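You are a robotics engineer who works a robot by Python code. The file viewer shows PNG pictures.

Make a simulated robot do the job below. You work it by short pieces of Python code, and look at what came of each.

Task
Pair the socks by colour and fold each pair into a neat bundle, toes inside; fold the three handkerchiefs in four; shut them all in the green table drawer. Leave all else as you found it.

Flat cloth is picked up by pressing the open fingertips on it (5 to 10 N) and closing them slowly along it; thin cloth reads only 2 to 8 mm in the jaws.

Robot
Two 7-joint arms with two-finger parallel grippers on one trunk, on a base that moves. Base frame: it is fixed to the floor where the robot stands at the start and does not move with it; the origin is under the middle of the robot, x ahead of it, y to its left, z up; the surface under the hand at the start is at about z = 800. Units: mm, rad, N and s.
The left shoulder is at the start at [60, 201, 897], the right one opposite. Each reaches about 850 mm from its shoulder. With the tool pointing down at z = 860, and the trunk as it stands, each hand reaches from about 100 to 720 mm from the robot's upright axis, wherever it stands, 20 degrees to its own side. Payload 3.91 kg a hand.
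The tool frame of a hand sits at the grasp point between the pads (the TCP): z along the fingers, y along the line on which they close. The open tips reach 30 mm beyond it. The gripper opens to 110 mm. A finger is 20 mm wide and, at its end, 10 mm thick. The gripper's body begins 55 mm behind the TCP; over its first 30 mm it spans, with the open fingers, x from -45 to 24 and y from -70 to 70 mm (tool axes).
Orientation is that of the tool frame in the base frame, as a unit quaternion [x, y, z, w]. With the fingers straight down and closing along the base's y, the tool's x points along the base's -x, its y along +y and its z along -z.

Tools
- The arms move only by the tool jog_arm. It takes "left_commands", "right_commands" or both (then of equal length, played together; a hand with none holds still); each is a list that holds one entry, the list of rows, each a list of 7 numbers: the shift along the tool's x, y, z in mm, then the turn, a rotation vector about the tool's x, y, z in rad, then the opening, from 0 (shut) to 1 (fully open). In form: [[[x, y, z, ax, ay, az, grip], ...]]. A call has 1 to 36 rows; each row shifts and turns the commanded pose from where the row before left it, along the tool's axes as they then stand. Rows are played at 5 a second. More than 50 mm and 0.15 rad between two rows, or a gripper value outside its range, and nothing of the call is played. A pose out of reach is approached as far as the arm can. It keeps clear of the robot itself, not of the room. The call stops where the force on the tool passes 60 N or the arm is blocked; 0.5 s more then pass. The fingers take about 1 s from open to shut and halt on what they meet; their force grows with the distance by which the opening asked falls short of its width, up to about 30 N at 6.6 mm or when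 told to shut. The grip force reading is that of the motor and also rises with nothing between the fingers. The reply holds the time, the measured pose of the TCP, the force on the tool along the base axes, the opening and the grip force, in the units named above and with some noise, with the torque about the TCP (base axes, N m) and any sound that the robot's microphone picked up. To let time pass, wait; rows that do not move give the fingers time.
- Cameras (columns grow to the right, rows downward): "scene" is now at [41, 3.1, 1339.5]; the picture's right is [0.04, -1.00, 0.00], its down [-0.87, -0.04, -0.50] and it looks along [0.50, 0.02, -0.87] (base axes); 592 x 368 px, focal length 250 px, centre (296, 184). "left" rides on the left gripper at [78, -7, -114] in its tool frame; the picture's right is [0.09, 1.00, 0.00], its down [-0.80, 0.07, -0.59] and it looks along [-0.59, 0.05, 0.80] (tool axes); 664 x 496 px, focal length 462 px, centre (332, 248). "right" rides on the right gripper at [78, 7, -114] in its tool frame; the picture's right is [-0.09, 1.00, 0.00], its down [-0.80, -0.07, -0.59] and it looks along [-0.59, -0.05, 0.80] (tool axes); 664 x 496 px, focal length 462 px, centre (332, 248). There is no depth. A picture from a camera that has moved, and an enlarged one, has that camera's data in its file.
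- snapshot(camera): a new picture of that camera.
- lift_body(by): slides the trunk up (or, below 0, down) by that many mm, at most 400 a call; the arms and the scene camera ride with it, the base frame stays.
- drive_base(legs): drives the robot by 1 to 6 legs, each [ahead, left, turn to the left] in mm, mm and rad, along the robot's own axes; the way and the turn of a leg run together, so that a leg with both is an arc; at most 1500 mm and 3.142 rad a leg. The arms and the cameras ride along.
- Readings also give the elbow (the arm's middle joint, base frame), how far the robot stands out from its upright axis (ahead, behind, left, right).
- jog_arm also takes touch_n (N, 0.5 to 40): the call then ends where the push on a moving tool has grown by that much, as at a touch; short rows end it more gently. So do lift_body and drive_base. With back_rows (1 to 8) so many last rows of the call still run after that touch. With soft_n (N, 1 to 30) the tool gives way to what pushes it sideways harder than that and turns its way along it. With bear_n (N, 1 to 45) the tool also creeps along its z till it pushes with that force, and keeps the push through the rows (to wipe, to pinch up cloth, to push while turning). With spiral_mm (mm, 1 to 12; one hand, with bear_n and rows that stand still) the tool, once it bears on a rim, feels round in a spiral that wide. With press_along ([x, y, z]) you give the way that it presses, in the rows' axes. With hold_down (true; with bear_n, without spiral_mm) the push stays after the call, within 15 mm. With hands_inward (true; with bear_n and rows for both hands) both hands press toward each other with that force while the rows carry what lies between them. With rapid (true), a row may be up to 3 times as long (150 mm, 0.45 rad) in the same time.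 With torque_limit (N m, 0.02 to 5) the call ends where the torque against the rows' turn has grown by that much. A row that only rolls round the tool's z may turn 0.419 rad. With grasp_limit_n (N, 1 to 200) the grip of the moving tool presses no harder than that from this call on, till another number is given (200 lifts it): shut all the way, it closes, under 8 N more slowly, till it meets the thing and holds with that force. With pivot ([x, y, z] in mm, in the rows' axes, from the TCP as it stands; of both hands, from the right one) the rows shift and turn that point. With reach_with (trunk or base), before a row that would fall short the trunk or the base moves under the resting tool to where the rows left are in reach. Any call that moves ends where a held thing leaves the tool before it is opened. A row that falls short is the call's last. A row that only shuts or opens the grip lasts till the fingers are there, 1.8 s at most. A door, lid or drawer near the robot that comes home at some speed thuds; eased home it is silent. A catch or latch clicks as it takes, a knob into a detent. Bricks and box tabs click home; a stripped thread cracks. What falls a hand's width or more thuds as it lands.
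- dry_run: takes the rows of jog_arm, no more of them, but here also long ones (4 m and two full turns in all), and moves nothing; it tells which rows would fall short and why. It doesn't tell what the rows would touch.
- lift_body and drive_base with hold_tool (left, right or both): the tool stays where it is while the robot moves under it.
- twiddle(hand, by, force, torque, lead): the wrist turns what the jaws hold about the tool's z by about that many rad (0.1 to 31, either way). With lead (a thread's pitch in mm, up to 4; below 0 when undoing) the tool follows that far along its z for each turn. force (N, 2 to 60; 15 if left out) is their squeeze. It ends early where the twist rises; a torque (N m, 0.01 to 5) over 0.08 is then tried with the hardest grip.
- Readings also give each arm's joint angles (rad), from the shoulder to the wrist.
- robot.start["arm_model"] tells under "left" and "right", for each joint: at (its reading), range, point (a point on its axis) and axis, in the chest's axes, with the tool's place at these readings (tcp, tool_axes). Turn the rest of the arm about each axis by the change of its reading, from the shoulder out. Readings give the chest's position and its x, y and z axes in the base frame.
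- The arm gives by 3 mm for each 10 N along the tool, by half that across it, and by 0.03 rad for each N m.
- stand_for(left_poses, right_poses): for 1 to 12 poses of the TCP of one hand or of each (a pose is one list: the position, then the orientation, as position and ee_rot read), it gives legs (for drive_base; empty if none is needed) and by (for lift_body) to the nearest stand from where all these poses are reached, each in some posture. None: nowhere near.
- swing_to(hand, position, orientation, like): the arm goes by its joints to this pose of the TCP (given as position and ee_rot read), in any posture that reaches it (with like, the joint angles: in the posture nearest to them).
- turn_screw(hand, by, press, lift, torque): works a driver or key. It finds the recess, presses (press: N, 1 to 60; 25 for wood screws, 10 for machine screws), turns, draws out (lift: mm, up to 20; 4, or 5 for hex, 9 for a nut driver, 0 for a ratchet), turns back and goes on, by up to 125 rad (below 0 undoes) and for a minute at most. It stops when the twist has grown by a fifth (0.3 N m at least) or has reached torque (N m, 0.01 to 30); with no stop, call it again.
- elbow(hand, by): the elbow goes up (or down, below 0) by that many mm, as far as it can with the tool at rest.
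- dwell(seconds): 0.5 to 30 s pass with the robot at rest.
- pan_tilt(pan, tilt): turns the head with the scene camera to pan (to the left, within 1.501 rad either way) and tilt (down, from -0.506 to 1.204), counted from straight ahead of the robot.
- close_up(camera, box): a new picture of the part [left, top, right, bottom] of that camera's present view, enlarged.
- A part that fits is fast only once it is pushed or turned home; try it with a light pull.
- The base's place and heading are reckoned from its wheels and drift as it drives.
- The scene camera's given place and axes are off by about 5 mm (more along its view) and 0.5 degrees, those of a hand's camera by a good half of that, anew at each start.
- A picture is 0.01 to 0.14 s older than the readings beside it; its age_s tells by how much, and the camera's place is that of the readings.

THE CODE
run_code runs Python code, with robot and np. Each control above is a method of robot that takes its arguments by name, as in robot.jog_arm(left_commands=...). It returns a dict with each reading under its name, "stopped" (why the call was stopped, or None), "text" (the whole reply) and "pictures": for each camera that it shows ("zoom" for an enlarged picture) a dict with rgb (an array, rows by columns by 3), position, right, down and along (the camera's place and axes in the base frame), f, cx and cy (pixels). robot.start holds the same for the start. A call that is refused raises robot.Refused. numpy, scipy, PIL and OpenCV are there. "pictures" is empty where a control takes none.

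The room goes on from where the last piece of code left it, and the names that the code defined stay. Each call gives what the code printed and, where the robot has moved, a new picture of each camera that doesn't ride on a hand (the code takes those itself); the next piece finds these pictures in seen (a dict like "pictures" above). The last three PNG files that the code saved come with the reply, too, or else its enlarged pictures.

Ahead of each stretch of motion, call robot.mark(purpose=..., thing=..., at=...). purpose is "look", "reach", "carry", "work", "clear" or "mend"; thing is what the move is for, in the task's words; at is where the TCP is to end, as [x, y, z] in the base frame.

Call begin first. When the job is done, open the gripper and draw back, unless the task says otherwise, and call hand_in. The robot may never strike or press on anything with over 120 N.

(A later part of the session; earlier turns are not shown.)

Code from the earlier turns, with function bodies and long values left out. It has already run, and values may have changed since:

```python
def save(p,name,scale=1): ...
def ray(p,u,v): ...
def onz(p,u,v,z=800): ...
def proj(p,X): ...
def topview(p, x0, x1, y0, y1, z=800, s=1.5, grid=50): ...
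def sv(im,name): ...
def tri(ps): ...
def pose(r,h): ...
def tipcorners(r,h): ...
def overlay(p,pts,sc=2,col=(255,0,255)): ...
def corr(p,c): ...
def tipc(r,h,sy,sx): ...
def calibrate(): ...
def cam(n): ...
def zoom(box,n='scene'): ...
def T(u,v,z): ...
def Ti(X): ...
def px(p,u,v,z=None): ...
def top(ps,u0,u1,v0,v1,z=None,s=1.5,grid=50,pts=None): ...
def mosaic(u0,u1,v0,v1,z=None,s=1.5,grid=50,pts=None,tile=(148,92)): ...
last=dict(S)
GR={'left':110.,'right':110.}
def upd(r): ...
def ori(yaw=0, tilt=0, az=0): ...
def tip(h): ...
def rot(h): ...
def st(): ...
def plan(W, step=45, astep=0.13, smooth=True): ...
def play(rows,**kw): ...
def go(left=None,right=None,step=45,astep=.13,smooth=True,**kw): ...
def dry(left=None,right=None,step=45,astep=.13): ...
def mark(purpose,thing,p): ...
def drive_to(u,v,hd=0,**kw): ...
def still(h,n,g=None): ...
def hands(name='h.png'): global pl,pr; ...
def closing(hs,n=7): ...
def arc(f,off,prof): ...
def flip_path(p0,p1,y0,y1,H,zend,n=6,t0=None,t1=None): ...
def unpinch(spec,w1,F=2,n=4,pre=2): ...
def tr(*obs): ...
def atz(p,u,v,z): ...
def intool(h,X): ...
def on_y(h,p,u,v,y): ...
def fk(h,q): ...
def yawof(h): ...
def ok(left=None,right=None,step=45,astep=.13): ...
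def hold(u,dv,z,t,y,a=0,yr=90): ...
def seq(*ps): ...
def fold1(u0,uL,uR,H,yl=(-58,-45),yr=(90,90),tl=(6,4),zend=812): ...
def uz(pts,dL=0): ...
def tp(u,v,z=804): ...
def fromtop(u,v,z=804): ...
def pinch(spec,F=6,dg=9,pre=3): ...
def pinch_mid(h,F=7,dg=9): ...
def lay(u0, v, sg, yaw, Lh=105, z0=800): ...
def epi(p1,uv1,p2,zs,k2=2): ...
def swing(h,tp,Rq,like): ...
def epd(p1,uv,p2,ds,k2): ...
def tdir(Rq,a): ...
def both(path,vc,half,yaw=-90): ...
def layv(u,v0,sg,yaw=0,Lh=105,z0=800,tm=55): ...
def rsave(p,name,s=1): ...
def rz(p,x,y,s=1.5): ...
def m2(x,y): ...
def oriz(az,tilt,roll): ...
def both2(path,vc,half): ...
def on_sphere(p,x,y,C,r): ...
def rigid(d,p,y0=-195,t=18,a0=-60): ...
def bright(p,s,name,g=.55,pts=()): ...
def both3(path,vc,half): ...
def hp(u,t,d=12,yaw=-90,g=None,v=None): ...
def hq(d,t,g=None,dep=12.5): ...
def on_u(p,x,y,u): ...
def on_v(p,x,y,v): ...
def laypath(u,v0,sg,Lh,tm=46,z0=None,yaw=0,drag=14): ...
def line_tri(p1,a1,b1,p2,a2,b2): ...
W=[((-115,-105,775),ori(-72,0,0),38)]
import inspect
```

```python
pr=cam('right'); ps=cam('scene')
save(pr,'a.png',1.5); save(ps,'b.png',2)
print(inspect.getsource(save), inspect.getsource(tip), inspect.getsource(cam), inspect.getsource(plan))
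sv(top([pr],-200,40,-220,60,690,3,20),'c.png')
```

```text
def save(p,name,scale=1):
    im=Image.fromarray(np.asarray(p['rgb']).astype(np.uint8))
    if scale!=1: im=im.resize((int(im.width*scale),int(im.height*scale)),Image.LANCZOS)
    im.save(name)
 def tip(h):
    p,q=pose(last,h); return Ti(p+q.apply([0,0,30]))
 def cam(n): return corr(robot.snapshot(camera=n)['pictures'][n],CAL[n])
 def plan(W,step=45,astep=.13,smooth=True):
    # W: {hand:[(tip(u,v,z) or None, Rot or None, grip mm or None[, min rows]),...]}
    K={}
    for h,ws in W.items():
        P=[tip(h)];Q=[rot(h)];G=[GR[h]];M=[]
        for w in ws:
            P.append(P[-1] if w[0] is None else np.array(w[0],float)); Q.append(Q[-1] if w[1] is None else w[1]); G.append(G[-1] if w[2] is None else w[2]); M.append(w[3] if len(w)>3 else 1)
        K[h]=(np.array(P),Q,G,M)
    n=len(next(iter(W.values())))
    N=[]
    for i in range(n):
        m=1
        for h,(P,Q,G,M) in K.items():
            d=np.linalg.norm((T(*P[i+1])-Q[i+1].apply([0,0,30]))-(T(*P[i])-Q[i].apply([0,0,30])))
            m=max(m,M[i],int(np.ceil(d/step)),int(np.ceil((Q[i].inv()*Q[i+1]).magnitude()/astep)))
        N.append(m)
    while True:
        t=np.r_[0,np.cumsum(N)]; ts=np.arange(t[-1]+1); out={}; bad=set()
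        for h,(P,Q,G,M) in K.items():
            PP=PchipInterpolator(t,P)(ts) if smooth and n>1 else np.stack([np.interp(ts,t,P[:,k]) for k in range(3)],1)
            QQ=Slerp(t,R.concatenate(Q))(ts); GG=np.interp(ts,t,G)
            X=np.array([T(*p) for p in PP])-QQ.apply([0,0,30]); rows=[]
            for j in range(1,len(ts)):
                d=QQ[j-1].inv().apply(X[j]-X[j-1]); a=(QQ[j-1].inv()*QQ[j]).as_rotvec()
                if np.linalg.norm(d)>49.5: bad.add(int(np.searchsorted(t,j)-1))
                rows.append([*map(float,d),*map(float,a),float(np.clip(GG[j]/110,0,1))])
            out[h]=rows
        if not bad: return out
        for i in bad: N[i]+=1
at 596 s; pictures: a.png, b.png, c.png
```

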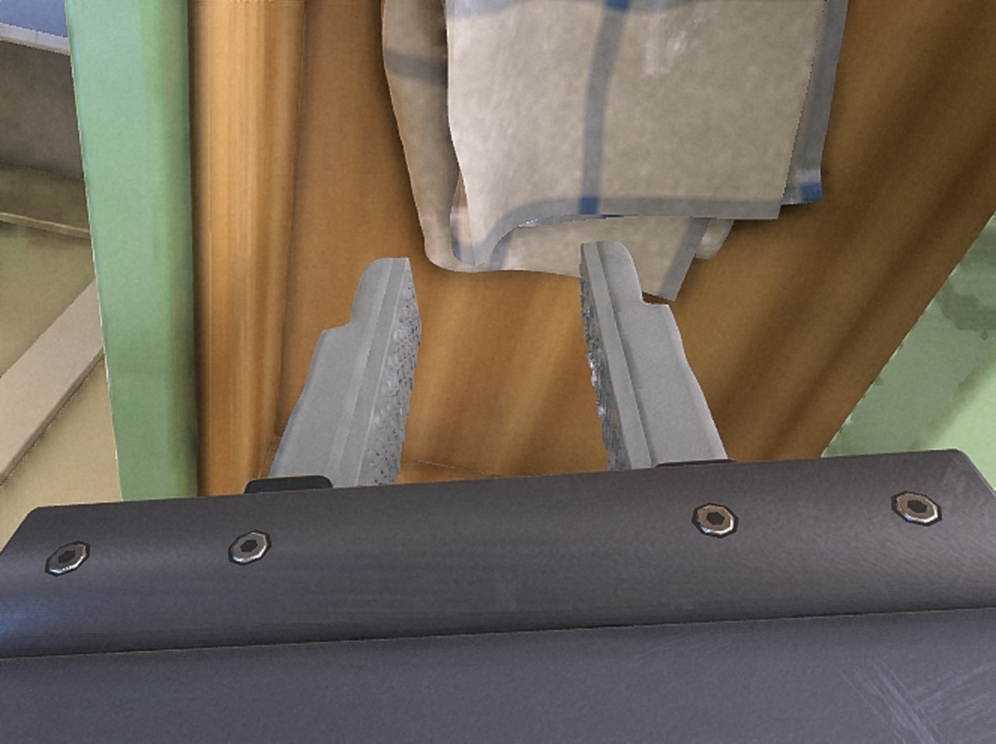

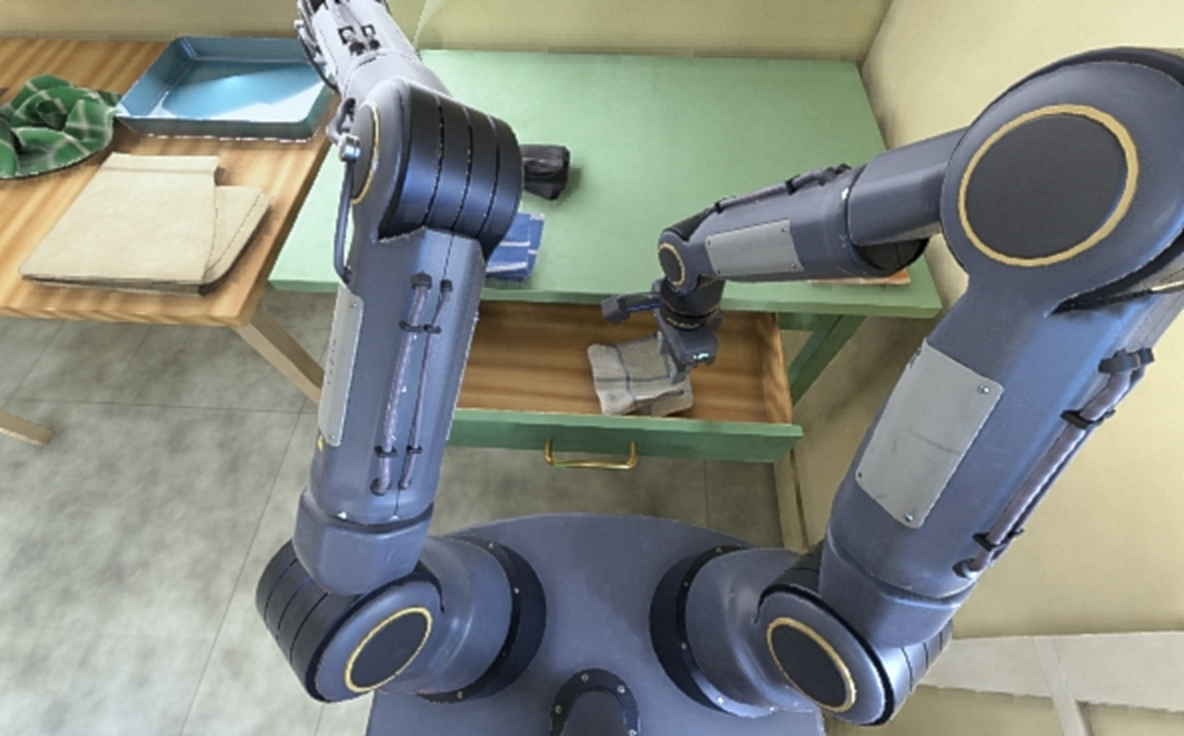

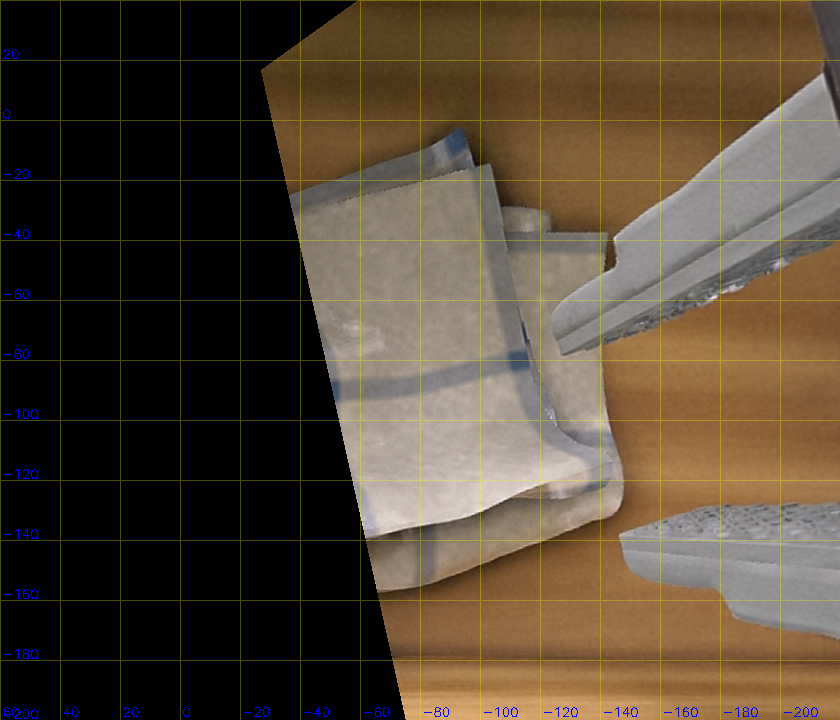

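```python
z2=zoom([280,155,370,215]); bright(z2,1.5,'a.png',.8)
z3=zoom([220,0,580,230],'right'); bright(z3,1.5,'b.png',.8)
print(z2['rgb'].shape,z3['rgb'].shape)
```

```text
(368, 592, 3) (496, 664, 3)
at 596 s; pictures: a.png, b.png
```

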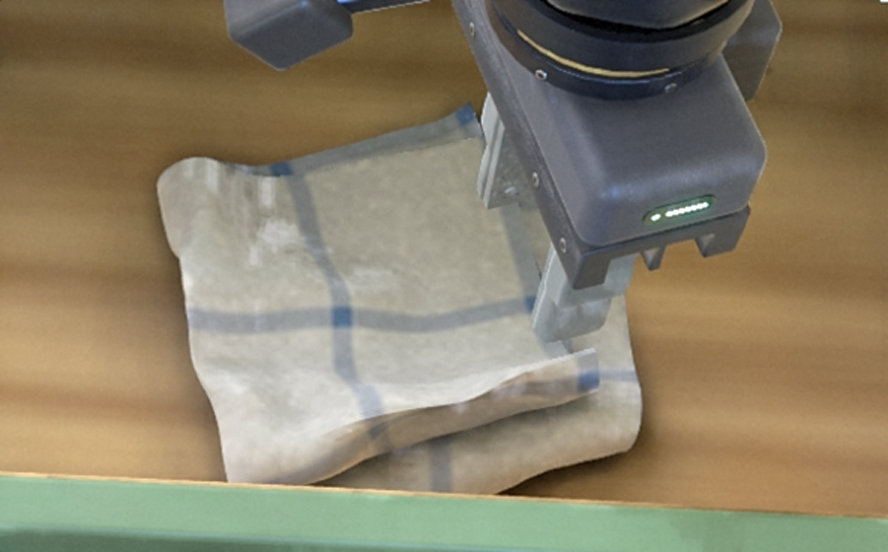

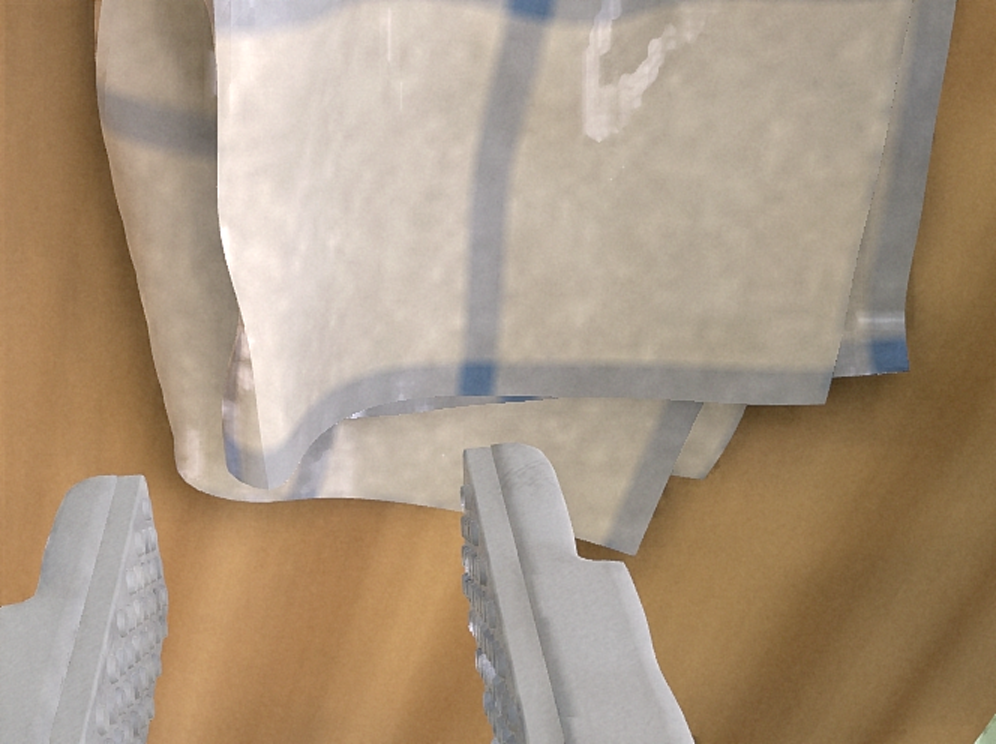

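```python
s=1.5
for n,a,b in [('ridge end',(597,350),(268,488)),('hem blue',(533,303),(477,380)),('L2',(470,103),(908,372)),('centre',(342,316),(528,3)),('tube blue',(588,380),(232,445)),('bottom stripe',(440,465),(160,125))]:
    print(n,tr((z2,a[0]/s,a[1]/s),(z3,b[0]/s,b[1]/s)))
for q in [(597,350),(540,366),(460,395),(380,418),(300,440)]:
    print(q,[px(z2,q[0]/s,q[1]/s,z).round(0) for z in (705,715)])
for q in [(268,488),(245,320),(218,200),(215,50)]:
    print(q,[px(z3,q[0]/s,q[1]/s,z).round(0) for z in (705,715)])
```

```text
ridge end (array([-115.7, -131.2,  714.8]), [array([-0.6,  0.5]), array([0.6, 1.4])])
hem blue (array([ -77.9, -117.3,  678. ]), [array([ 0.7, -0.6]), array([-0.6, -1.6])])
L2 (array([  2.3, -96.7, 682. ]), [array([-0.1,  0.2]), array([0.3, 0.3])])
centre (array([-90.7, -50.4, 687.9]), [array([ 2. , -0.3]), array([ 0.7, -5. ])])
tube blue (array([-122.9, -128.8,  706.5]), [array([-1.2,  0.9]), array([1. , 2.7])])
bottom stripe (array([-145.1,  -82.4,  685.8]), [array([ 0.6, -0.2]), array([-0.1, -1.4])])
(597, 350) [array([-110., -133.,  705.]), array([-115., -131.,  715.])]
(540, 366) [array([-117., -114.,  705.]), array([-122., -112.,  715.])]
(460, 395) [array([-128.,  -87.,  705.]), array([-133.,  -86.,  715.])]
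(380, 418) [array([-138.,  -61.,  705.]), array([-143.,  -60.,  715.])]
(300, 440) [array([-147.,  -34.,  705.]), array([-151.,  -34.,  715.])]
(268, 488) [array([-115., -136.,  705.]), array([-116., -131.,  715.])]
(245, 320) [array([-125., -106.,  705.]), array([-126., -102.,  715.])]
(218, 200) [array([-133.,  -87.,  705.]), array([-133.,  -84.,  715.])]
(215, 50) [array([-137.,  -66.,  705.]), array([-137.,  -64.,  715.])]
at 596 s; pictures: none, as the robot has not moved
```

```python
mark('mend','white handkerchief',(-120,-112,697))
go(right=[((-119,-111,730),ori(-70,0,0),36),((-119,-112,697),ori(-70,0,0),36,2)])
play({'right':still('right',1,24)+still('right',1,14)+still('right',3,0)})
st(); pr=cam('right'); save(pr,'a.png',1.5); z2=zoom([280,155,370,215]); bright(z2,1.5,'b.png',.8)
```

```text
left tip [ 58.7 254.5 892.7] z [-0.02  0.   -1.  ] w 42.5 gf 0.1 F [ 0.6 -0.2  0.8] elb [-210.  103. 1169.] q [-0.6   0.99 -1.35  1.17  0.64  1.46 -0.51]
right tip [-119.3 -111.7  697.7] z [ 0.01 -0.   -1.  ] w 2.2 gf 30.6 F [ 0.7  0.2 -0.2] elb [-241. -193. 1211.] q [-0.51  0.74 -0.27  2.06 -0.35  0.47  1.84]
t 598.6 stopped None out [620.0, 290.0, 320.0, 300.0] base [-502.  -13.    0.] chest z 938.9
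at 599 s; pictures: scene, a.png, b.png
```

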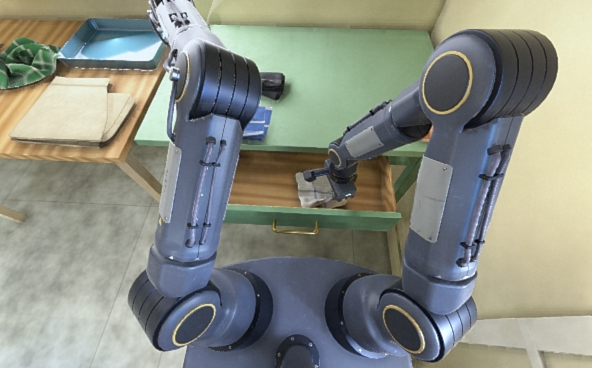

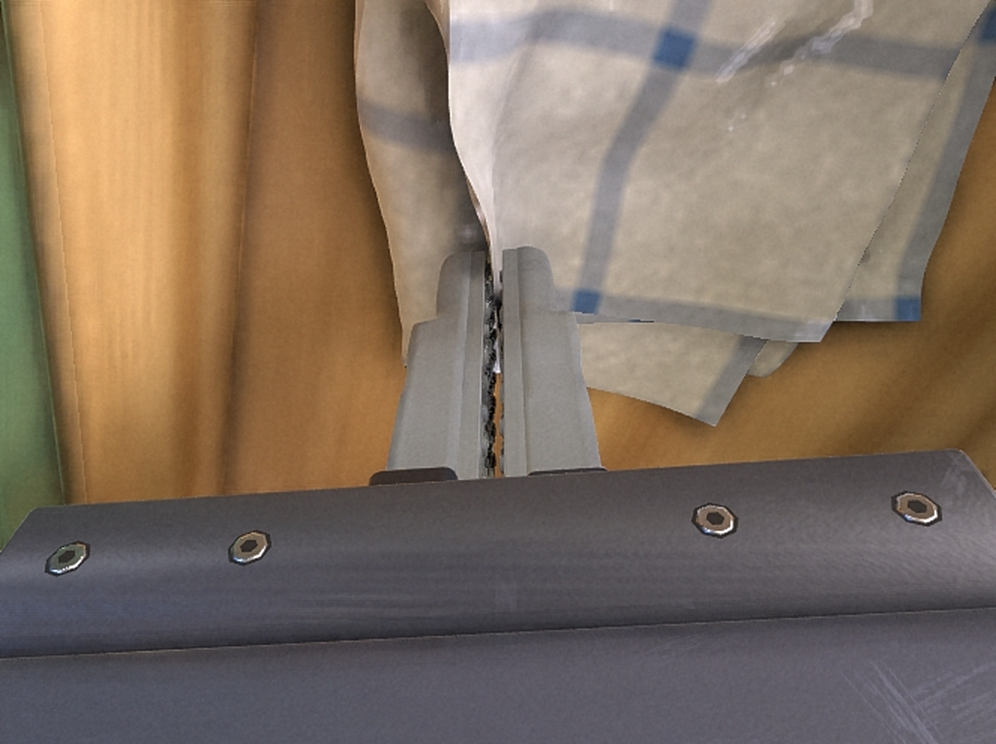

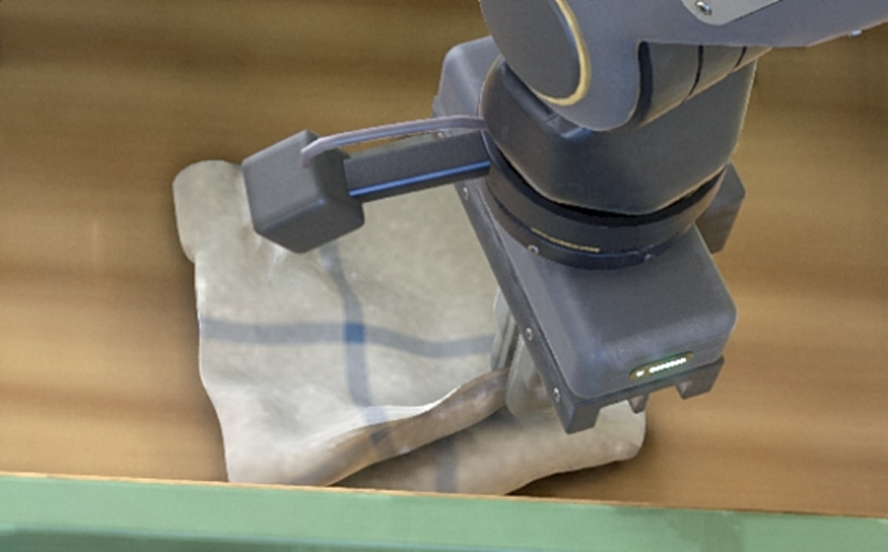

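```python
mark('mend','white handkerchief',(-146,-120,706))
go(right=[((-124,-113,716),ori(-73,0,0),0,2),((-138,-118,718),ori(-80,0,0),0,2),((-146,-121,706),ori(-85,0,0),0,2)])
st(); pr=cam('right'); save(pr,'a.png',1.5); z2=zoom([280,155,370,215]); bright(z2,1.5,'b.png',.8)
sv(top([pr],-200,40,-220,60,684,3,20),'c.png')
```

```text
left tip [ 58.7 254.5 892.7] z [-0.02  0.   -1.  ] w 42.5 gf 0.0 F [ 0.6 -0.2  0.8] elb [-210.  103. 1169.] q [-0.6   0.99 -1.35  1.17  0.64  1.46 -0.51]
right tip [-145.5 -121.5  706. ] z [-0.  0. -1.] w 2.2 gf 30.0 F [ 0.6  0.3 -0.3] elb [-260. -191. 1224.] q [-0.58  0.69 -0.35  2.15 -0.27  0.44  2.02]
t 600.3 stopped None out [620.0, 290.0, 320.0, 300.0] base [-502.  -13.    0.] chest z 938.9
at 600 s; pictures: scene, a.png, b.png, c.png
```

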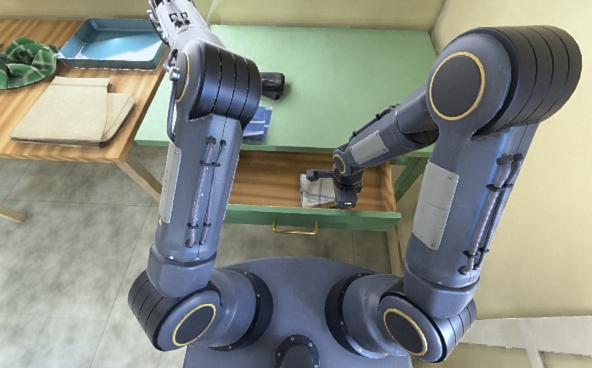

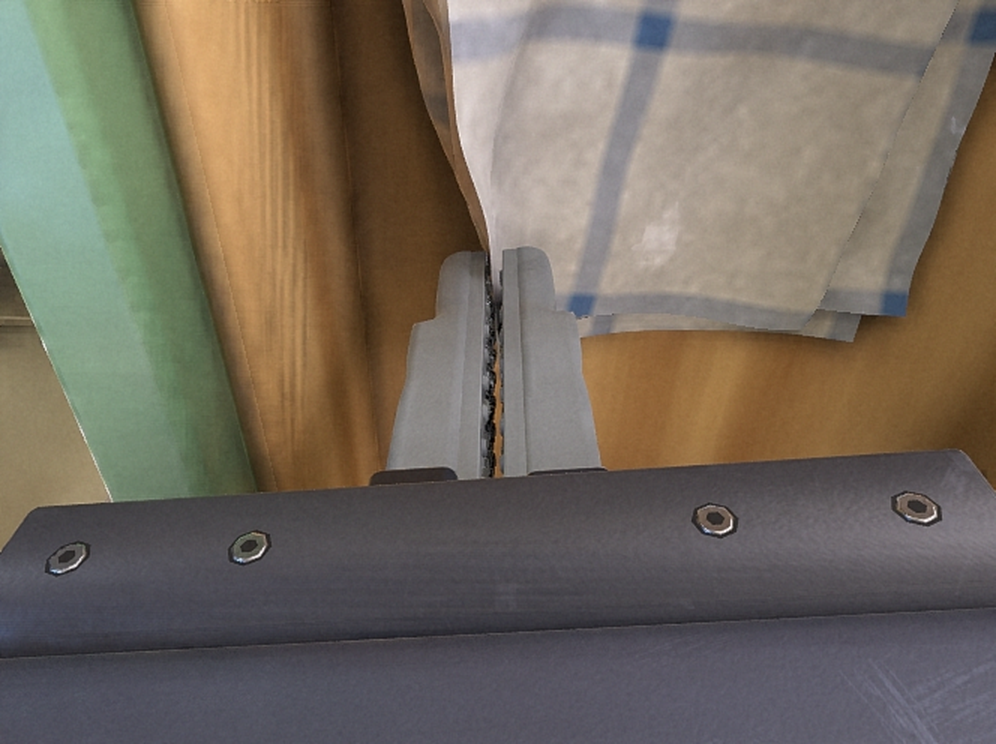

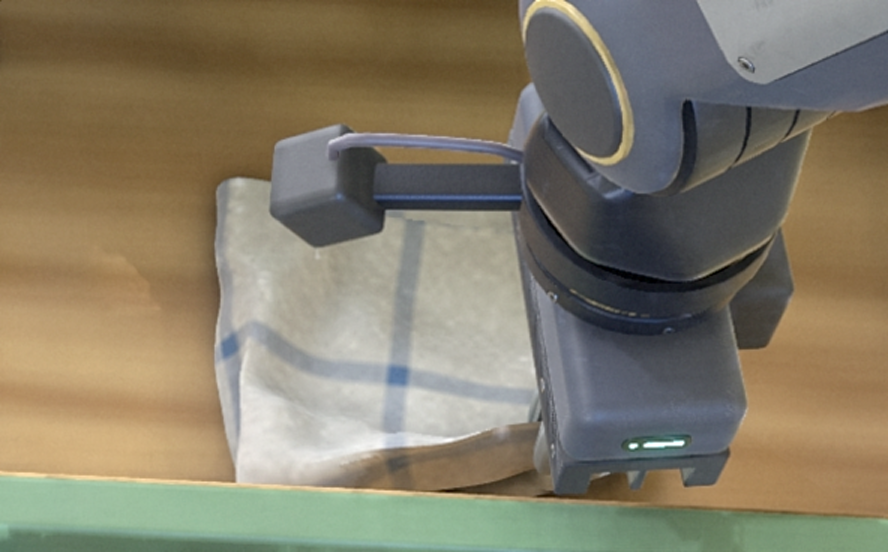

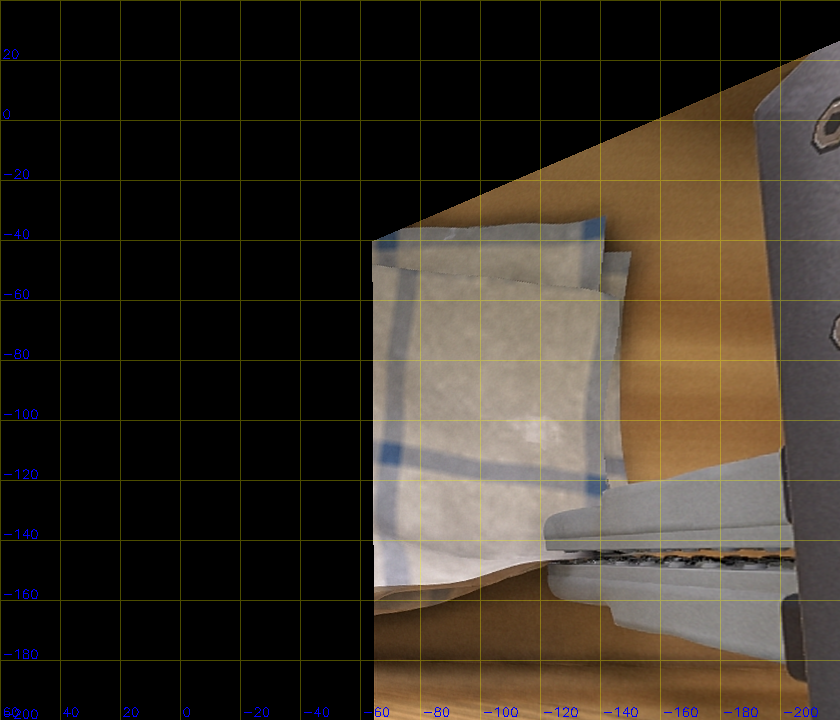

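```python
mark('clear','white handkerchief',(-144,-121,728))
go(right=[((-144,-121,698),ori(-86,0,0),0,1)])
play({'right':still('right',3,22)})
mark('reach','white handkerchief',(-98,-116,712))
go(right=[((-143,-121,726),ori(-87,2,-90),26,2),((-115,-118,728),ori(-90,7,-90),38,2),((-98,-116,714),ori(-91,10,-90),44,2)])
st(); pr=cam('right'); save(pr,'a.png',1.5); z2=zoom([280,155,370,215]); bright(z2,1.5,'b.png',.8)
sv(top([pr],-200,40,-220,60,684,3,20),'c.png')
```

```text
left tip [ 58.8 254.7 892.6] z [-0.02  0.   -1.  ] w 42.5 gf 0.0 F [ 0.5 -0.2  0.9] elb [-210.  103. 1169.] q [-0.6   0.99 -1.35  1.17  0.64  1.46 -0.51]
right tip [ -98.2 -115.8  713.7] z [-0.01 -0.17 -0.99] w 44.2 gf 0.1 F [ 0.3  0.1 -0.2] elb [-254. -138. 1210.] q [-0.72  0.83 -0.45  1.94 -0.26  0.65  2.18]
t 603.7 stopped None out [620.0, 290.0, 320.0, 300.0] base [-502.  -13.    0.] chest z 939.0
at 604 s; pictures: scene, a.png, b.png, c.png
```

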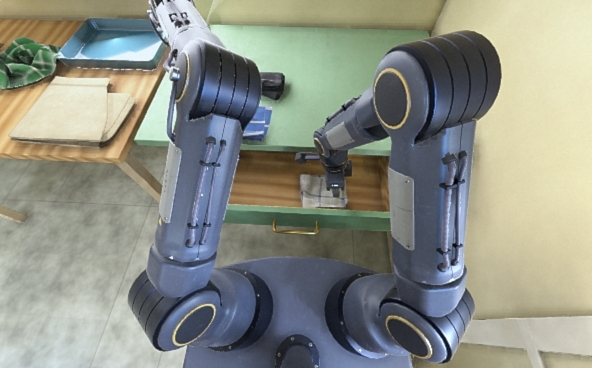

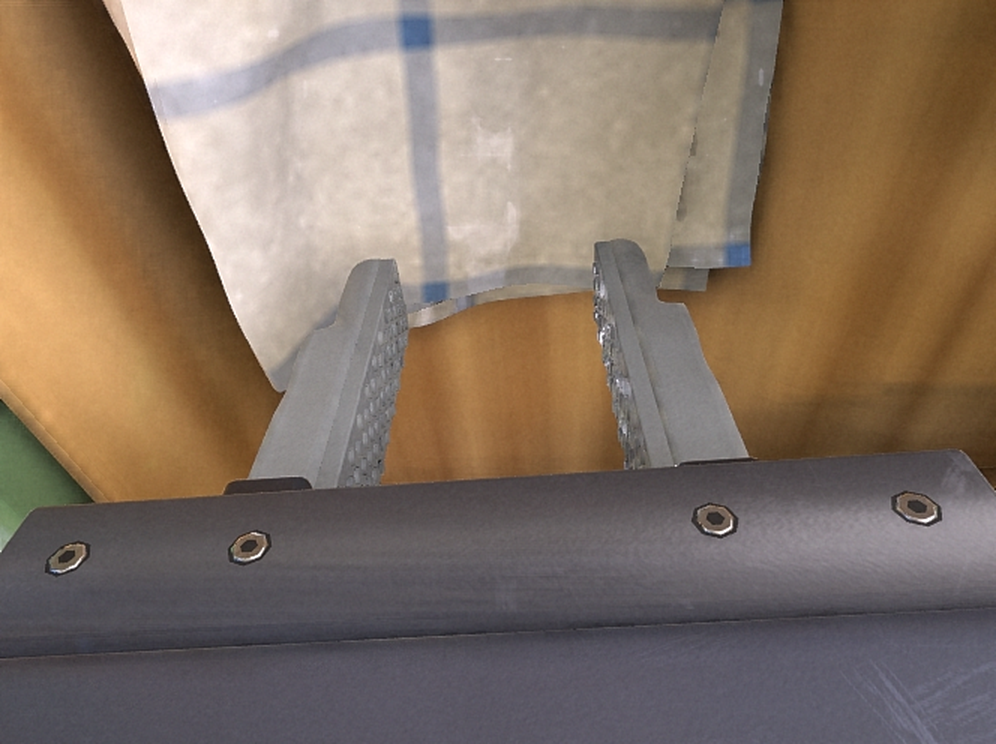

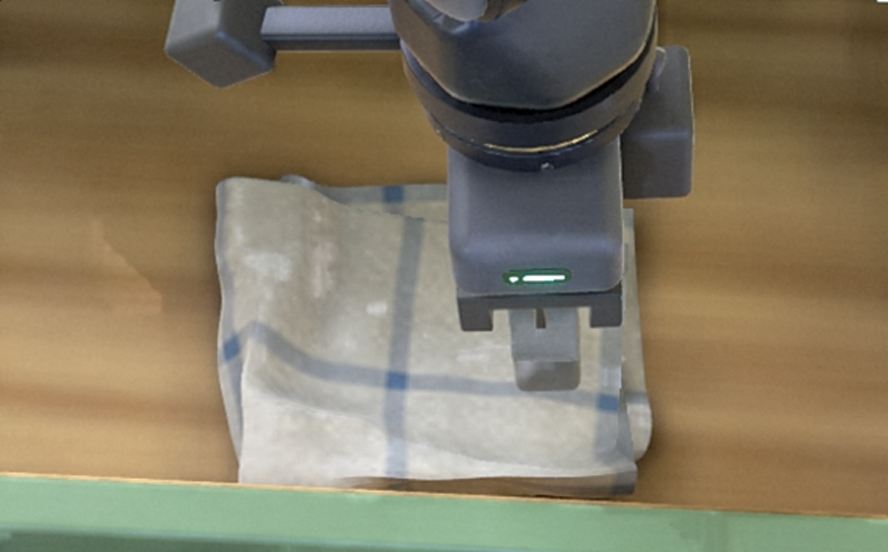

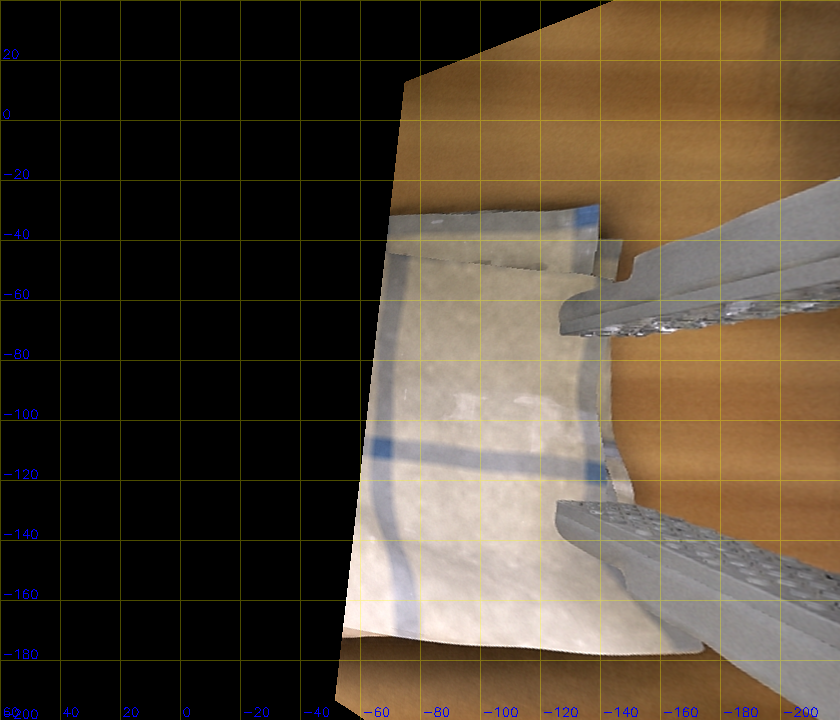

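```python
mark('work','white handkerchief',(-94,-208,683))
go(right=[((-98,-116,692),None,None,1)])
r=go(right=[((-98,-116,674),None,None,5)],touch_n=3)
st()
```

```text
STOP stopped in row 5 (right hand): the force on the tool changed by as much as was asked; the commanded pose now lies on the row's line, as far along as the tool got
left tip [ 58.7 254.7 892.6] z [-0.02  0.   -1.  ] w 42.5 gf 0.0 F [ 0.5 -0.3  0.8] elb [-210.  103. 1169.] q [-0.6   0.99 -1.35  1.17  0.64  1.46 -0.51]
right tip [ -98.2 -115.6  675.5] z [-0.   -0.18 -0.98] w 44.2 gf 0.0 F [ 0.6 -0.3  2.7] elb [-230. -123. 1187.] q [-0.68  0.93 -0.43  1.93 -0.28  0.55  2.22]
t 606.2 stopped stopped in row 5 (right hand): the force on the tool changed by as much as was asked; the commanded pose now lies on the row's line, as far along as the tool got out [620.0, 290.0, 320.0, 300.0] base [-502.  -13.    0.] chest z 938.9
at 606 s; pictures: scene
```

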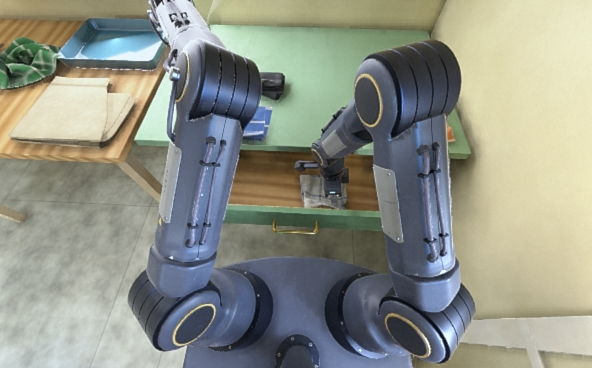

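```python
W=[((-95,-206,675.5),None,None,8)]
if ok(right=W):
    rows=plan({'right':W}); 
    pa=rot('right').inv().apply([0,0,-1])
    play(rows,bear_n=4,press_along=[float(x) for x in pa])
st(); pr=cam('right'); save(pr,'a.png',1.5); z2=zoom([300,150,405,220]); bright(z2,1.5,'b.png',.8)
```

```text
left tip [ 58.7 254.7 892.7] z [-0.02  0.   -1.  ] w 42.5 gf 0.2 F [ 0.5 -0.1  0.8] elb [-210.  103. 1169.] q [-0.6   0.99 -1.35  1.17  0.64  1.46 -0.51]
right tip [ -95.1 -205.3  674.8] z [-0.01 -0.17 -0.99] w 44.2 gf 0.0 F [0.8 2.  5.1] elb [-221. -178. 1193.] q [-0.5   0.84 -0.5   2.   -0.35  0.47  2.04]
t 608.3 stopped None out [620.0, 290.0, 320.0, 300.0] base [-502.  -13.    0.] chest z 938.9
at 609 s; pictures: scene, a.png, b.png
```

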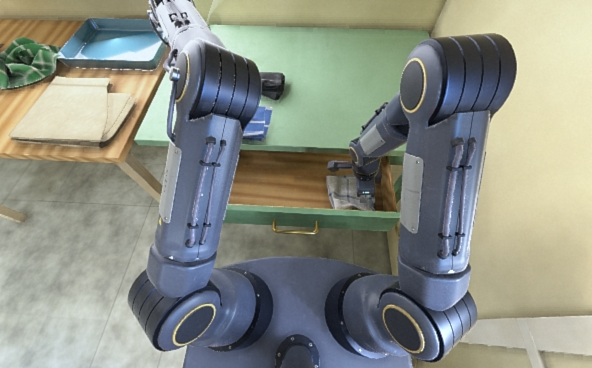

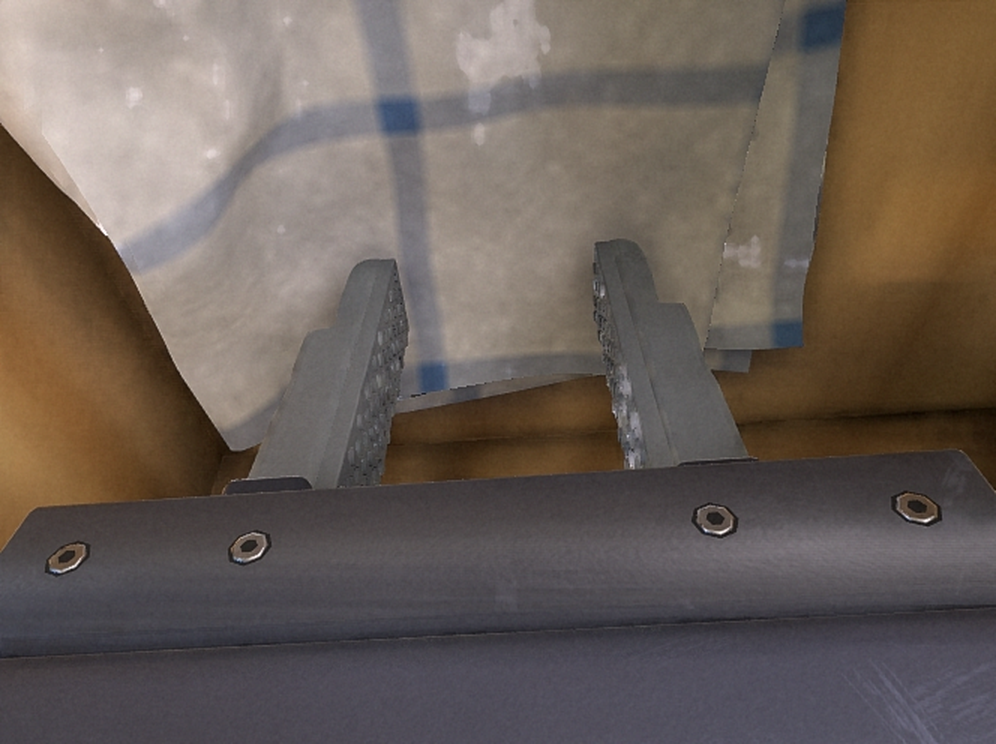

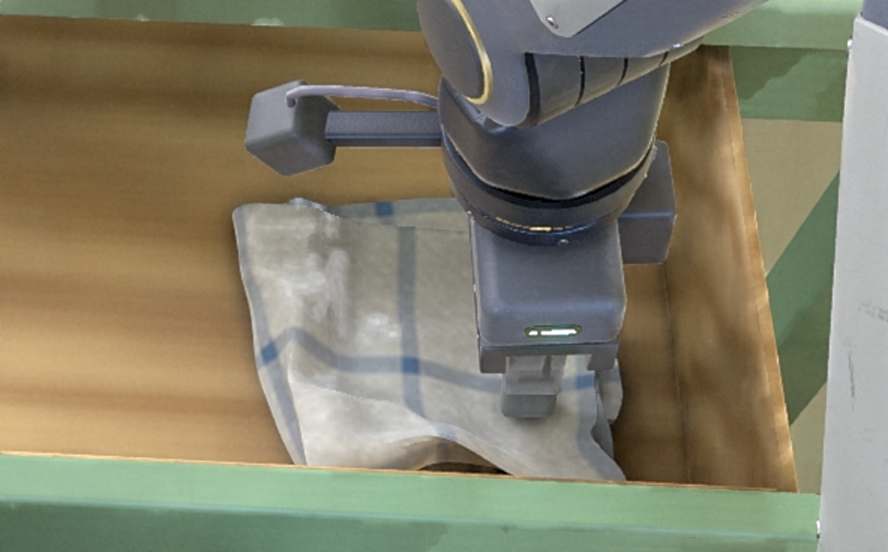

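```python
pl=cam('left'); bright(pl,1.5,'a.png',.7)
sv(top([pl],-30,200,60,300,803,3.5,20),'b.png')
z2=zoom([225,60,305,150]); bright(z2,1.5,'c.png',.7)
```

```text
at 609 s; pictures: a.png, b.png, c.png
```

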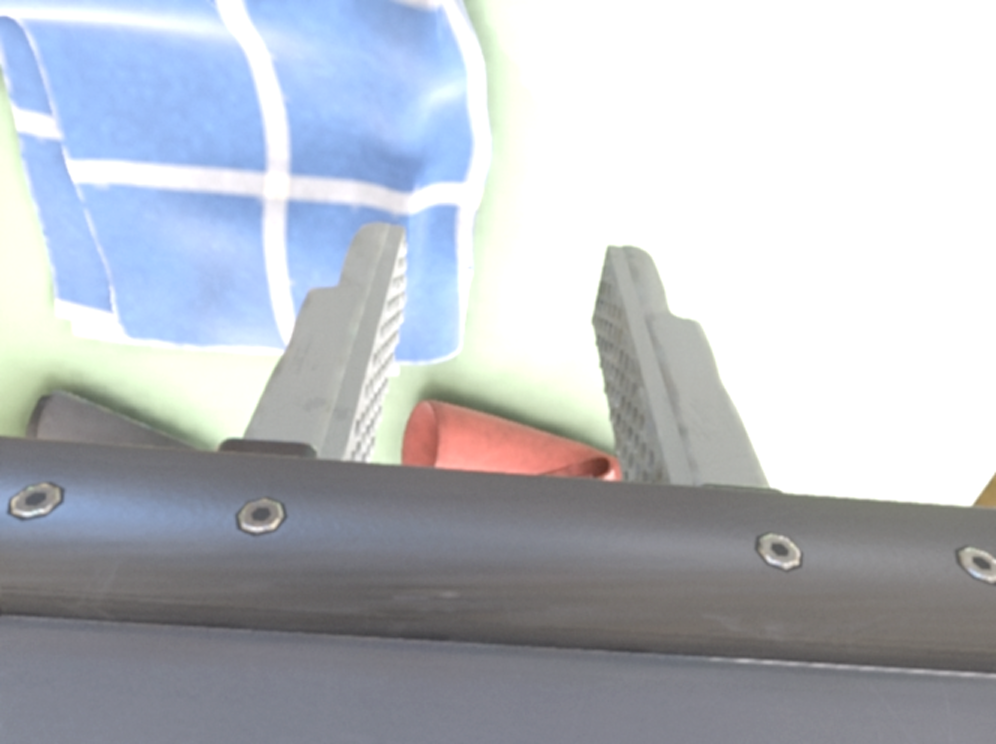

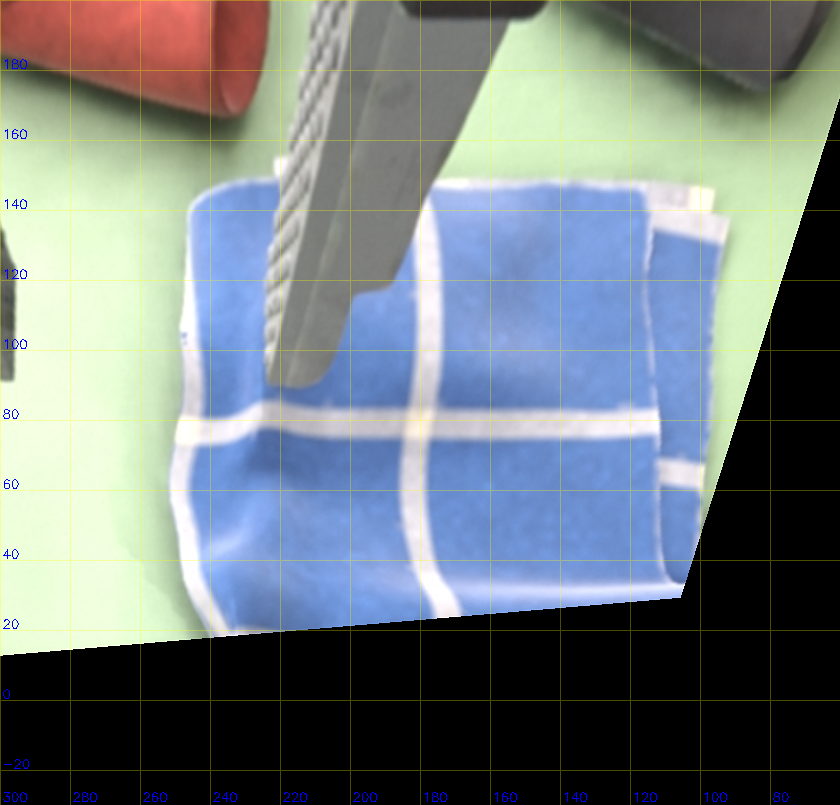

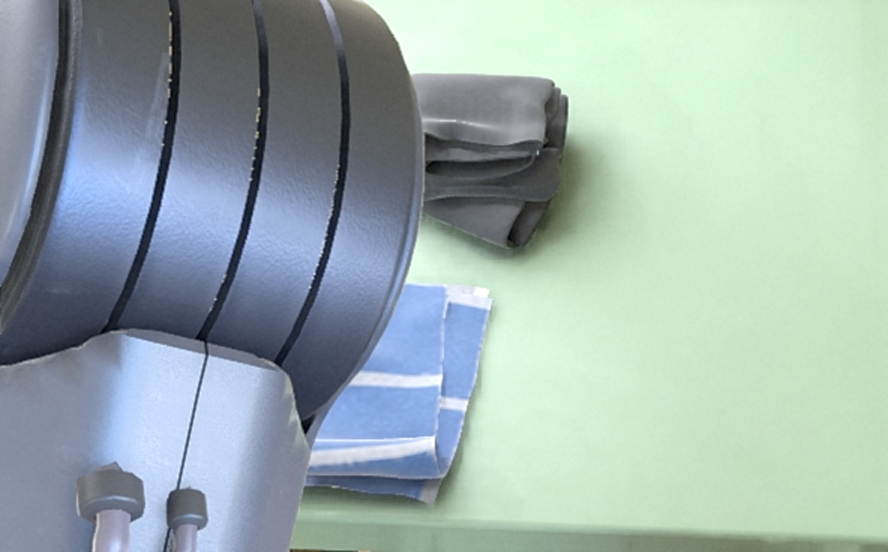

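```python
WR=[((-95,-203,730),ori(-91,10,-90),44,2),((-88,-215,835),ori(-91,6,-90),44),((20,-310,885),ori(-90,3,0),46),((135,-382,880),ori(-90,0,0),48,3)]
WL=[((62,251,885),ori(0,0,0),44),((68,245,865),ori(0,1,-90),45),((75,238,845),ori(0,2,-90),46),((78,235,828),ori(0,2.5,-90),46)]
if ok(left=WL,right=WR):
    mark('reach','blue handkerchief',(78,235,828))
    go(left=WL,right=WR)
st(); hands('a.png'); z2=zoom([285,150,410,225]); bright(z2,1.5,'b.png',.8)
```

```text
left tip [ 77.7 234.2 828.4] z [-0.   -0.04 -1.  ] w 45.5 gf 0.1 F [ 0.5 -0.2  0.9] elb [-189.   99. 1144.] q [-0.55  1.08 -1.26  1.21  0.74  1.34 -0.51]
right tip [ 134.3 -382.9  879.6] z [ 0. -0. -1.] w 47.2 gf 0.0 F [ 0.7 -0.2 -0.3] elb [-168. -293. 1121.] q [ 0.04  0.94 -0.44  0.58  0.02  1.55  1.28]
t 611.8 stopped None out [690.0, 290.0, 310.0, 420.0] base [-502.  -13.    0.] chest z 939.1
at 612 s; pictures: scene, a.png, b.png
```

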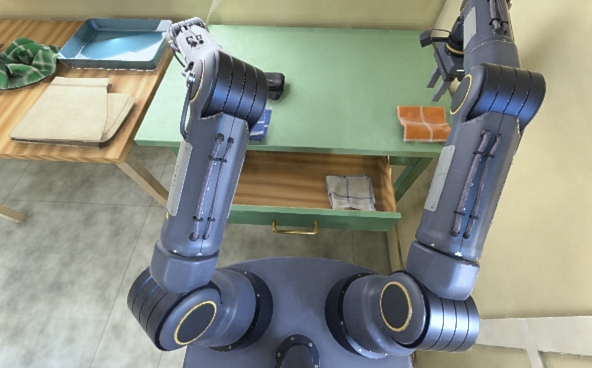

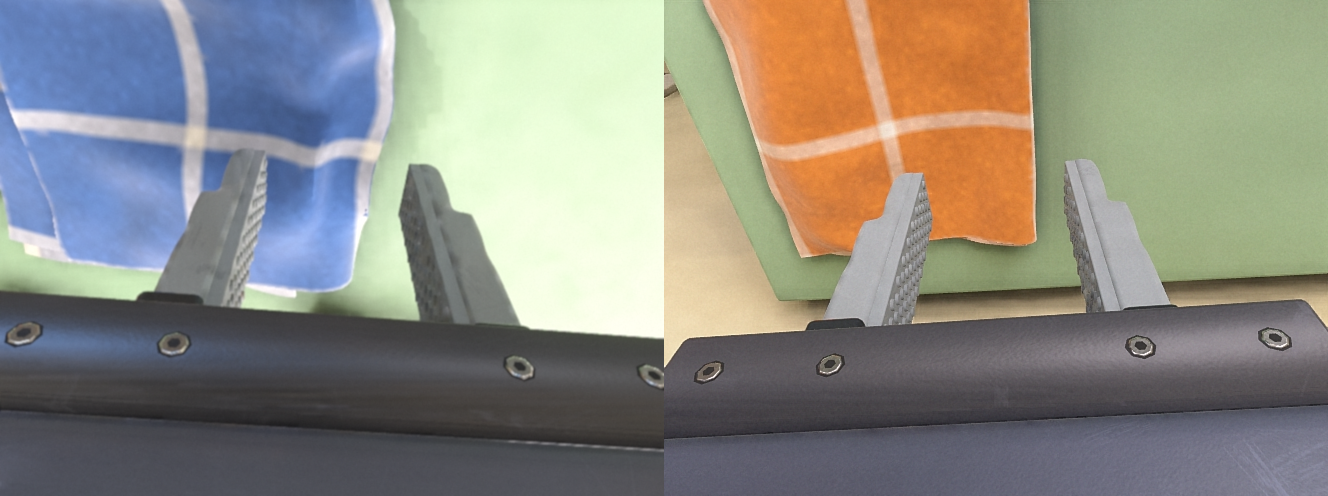

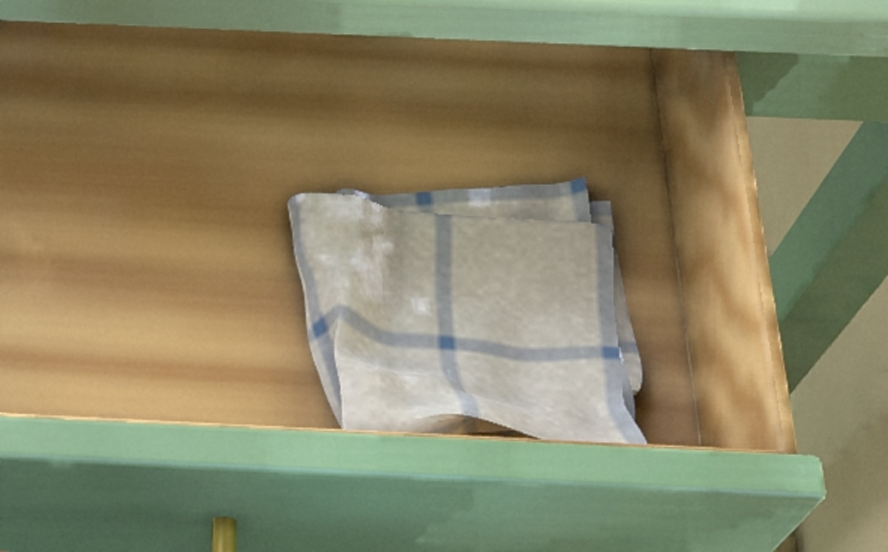

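```python
mark('reach','blue handkerchief',(78,234,801))
go(left=[((78,234,812),None,46,1)])
go(left=[((78,234,797),None,46,4)],touch_n=3)
print(tip('left'))
pinch({'left':-1},F=6,dg=9,pre=2)
st(); pl=cam('left'); save(pl,'a.png',1.5)
```

```text
STOP stopped in row 4 (left hand): the force on the tool changed by as much as was asked; the commanded pose now lies on the row's line, as far along as the tool got
[ 78.79860986 234.30009533 802.43226754]
left tip [ 78.2 213.4 802.6] z [ 0.   -0.05 -1.  ] w 4.2 gf 5.5 F [0.2 1.2 6.6] elb [-188.   89. 1137.] q [-0.57  1.11 -1.22  1.24  0.74  1.27 -0.49]
right tip [ 134.6 -383.   879.9] z [ 0. -0. -1.] w 47.2 gf 0.1 F [ 0.7  0.2 -0.3] elb [-168. -292. 1121.] q [ 0.04  0.94 -0.44  0.58  0.01  1.55  1.28]
t 615.9 stopped None out [690.0, 290.0, 300.0, 420.0] base [-502.  -13.    0.] chest z 939.2
at 616 s; pictures: scene, a.png
```

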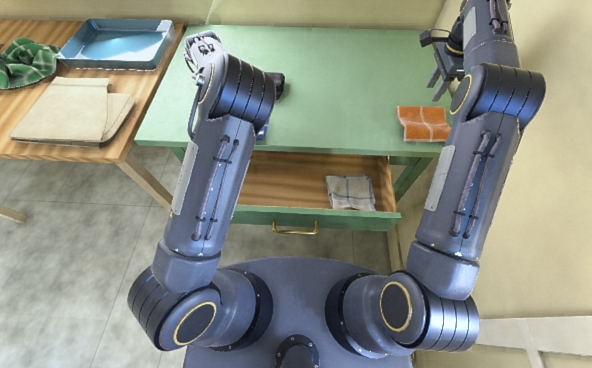

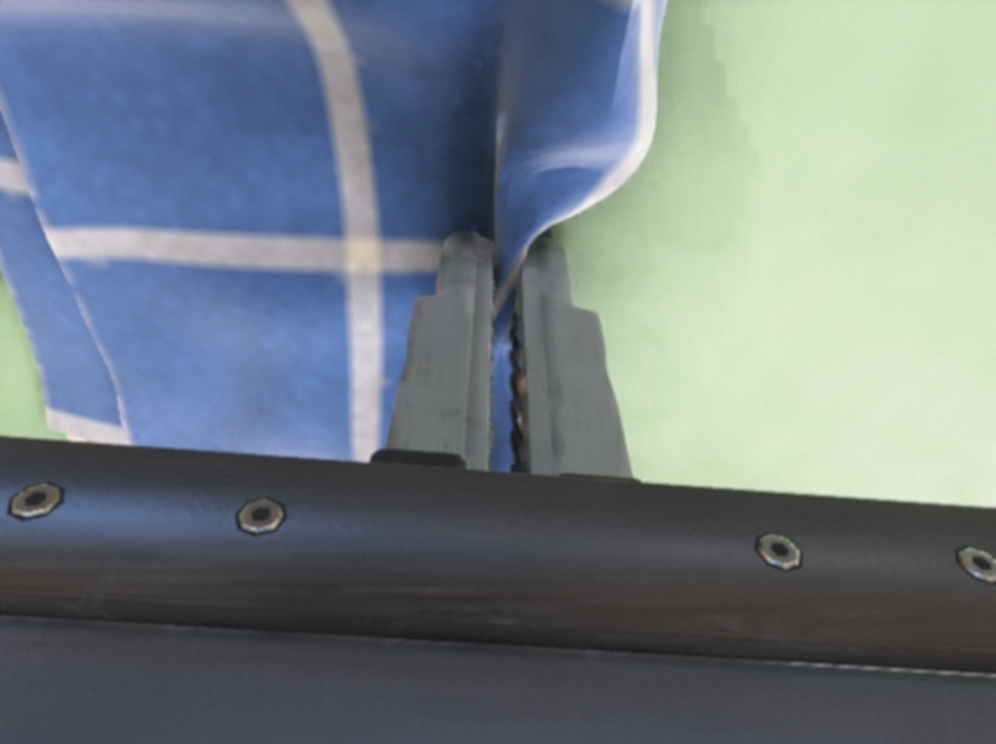

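```python
r=robot.snapshot(camera='left'); print(r['text'][:900]); print(GR)
```

```text
taken
{'left': 0.0, 'right': 48.0}
at 616 s; pictures: none, as the robot has not moved
```

```python
mark('carry','blue handkerchief',(76,200,850))
play({'left':still('left',2,0)})
print(last['left_opening'] if 'left_opening' in last else '', end=''); st()
```

```text
left tip [ 78.3 213.4 802.6] z [-0.   -0.05 -1.  ] w 4.2 gf 6.1 F [0.  1.2 7. ] elb [-187.   89. 1137.] q [-0.57  1.11 -1.22  1.24  0.74  1.27 -0.49]
right tip [ 134.6 -383.   879.8] z [ 0. -0. -1.] w 47.2 gf 0.1 F [ 0.8  0.2 -0.4] elb [-168. -292. 1121.] q [ 0.04  0.94 -0.44  0.58  0.02  1.55  1.28]
t 616.4 stopped None out [690.0, 290.0, 300.0, 420.0] base [-502.  -13.    0.] chest z 939.2
at 616 s; pictures: scene
```

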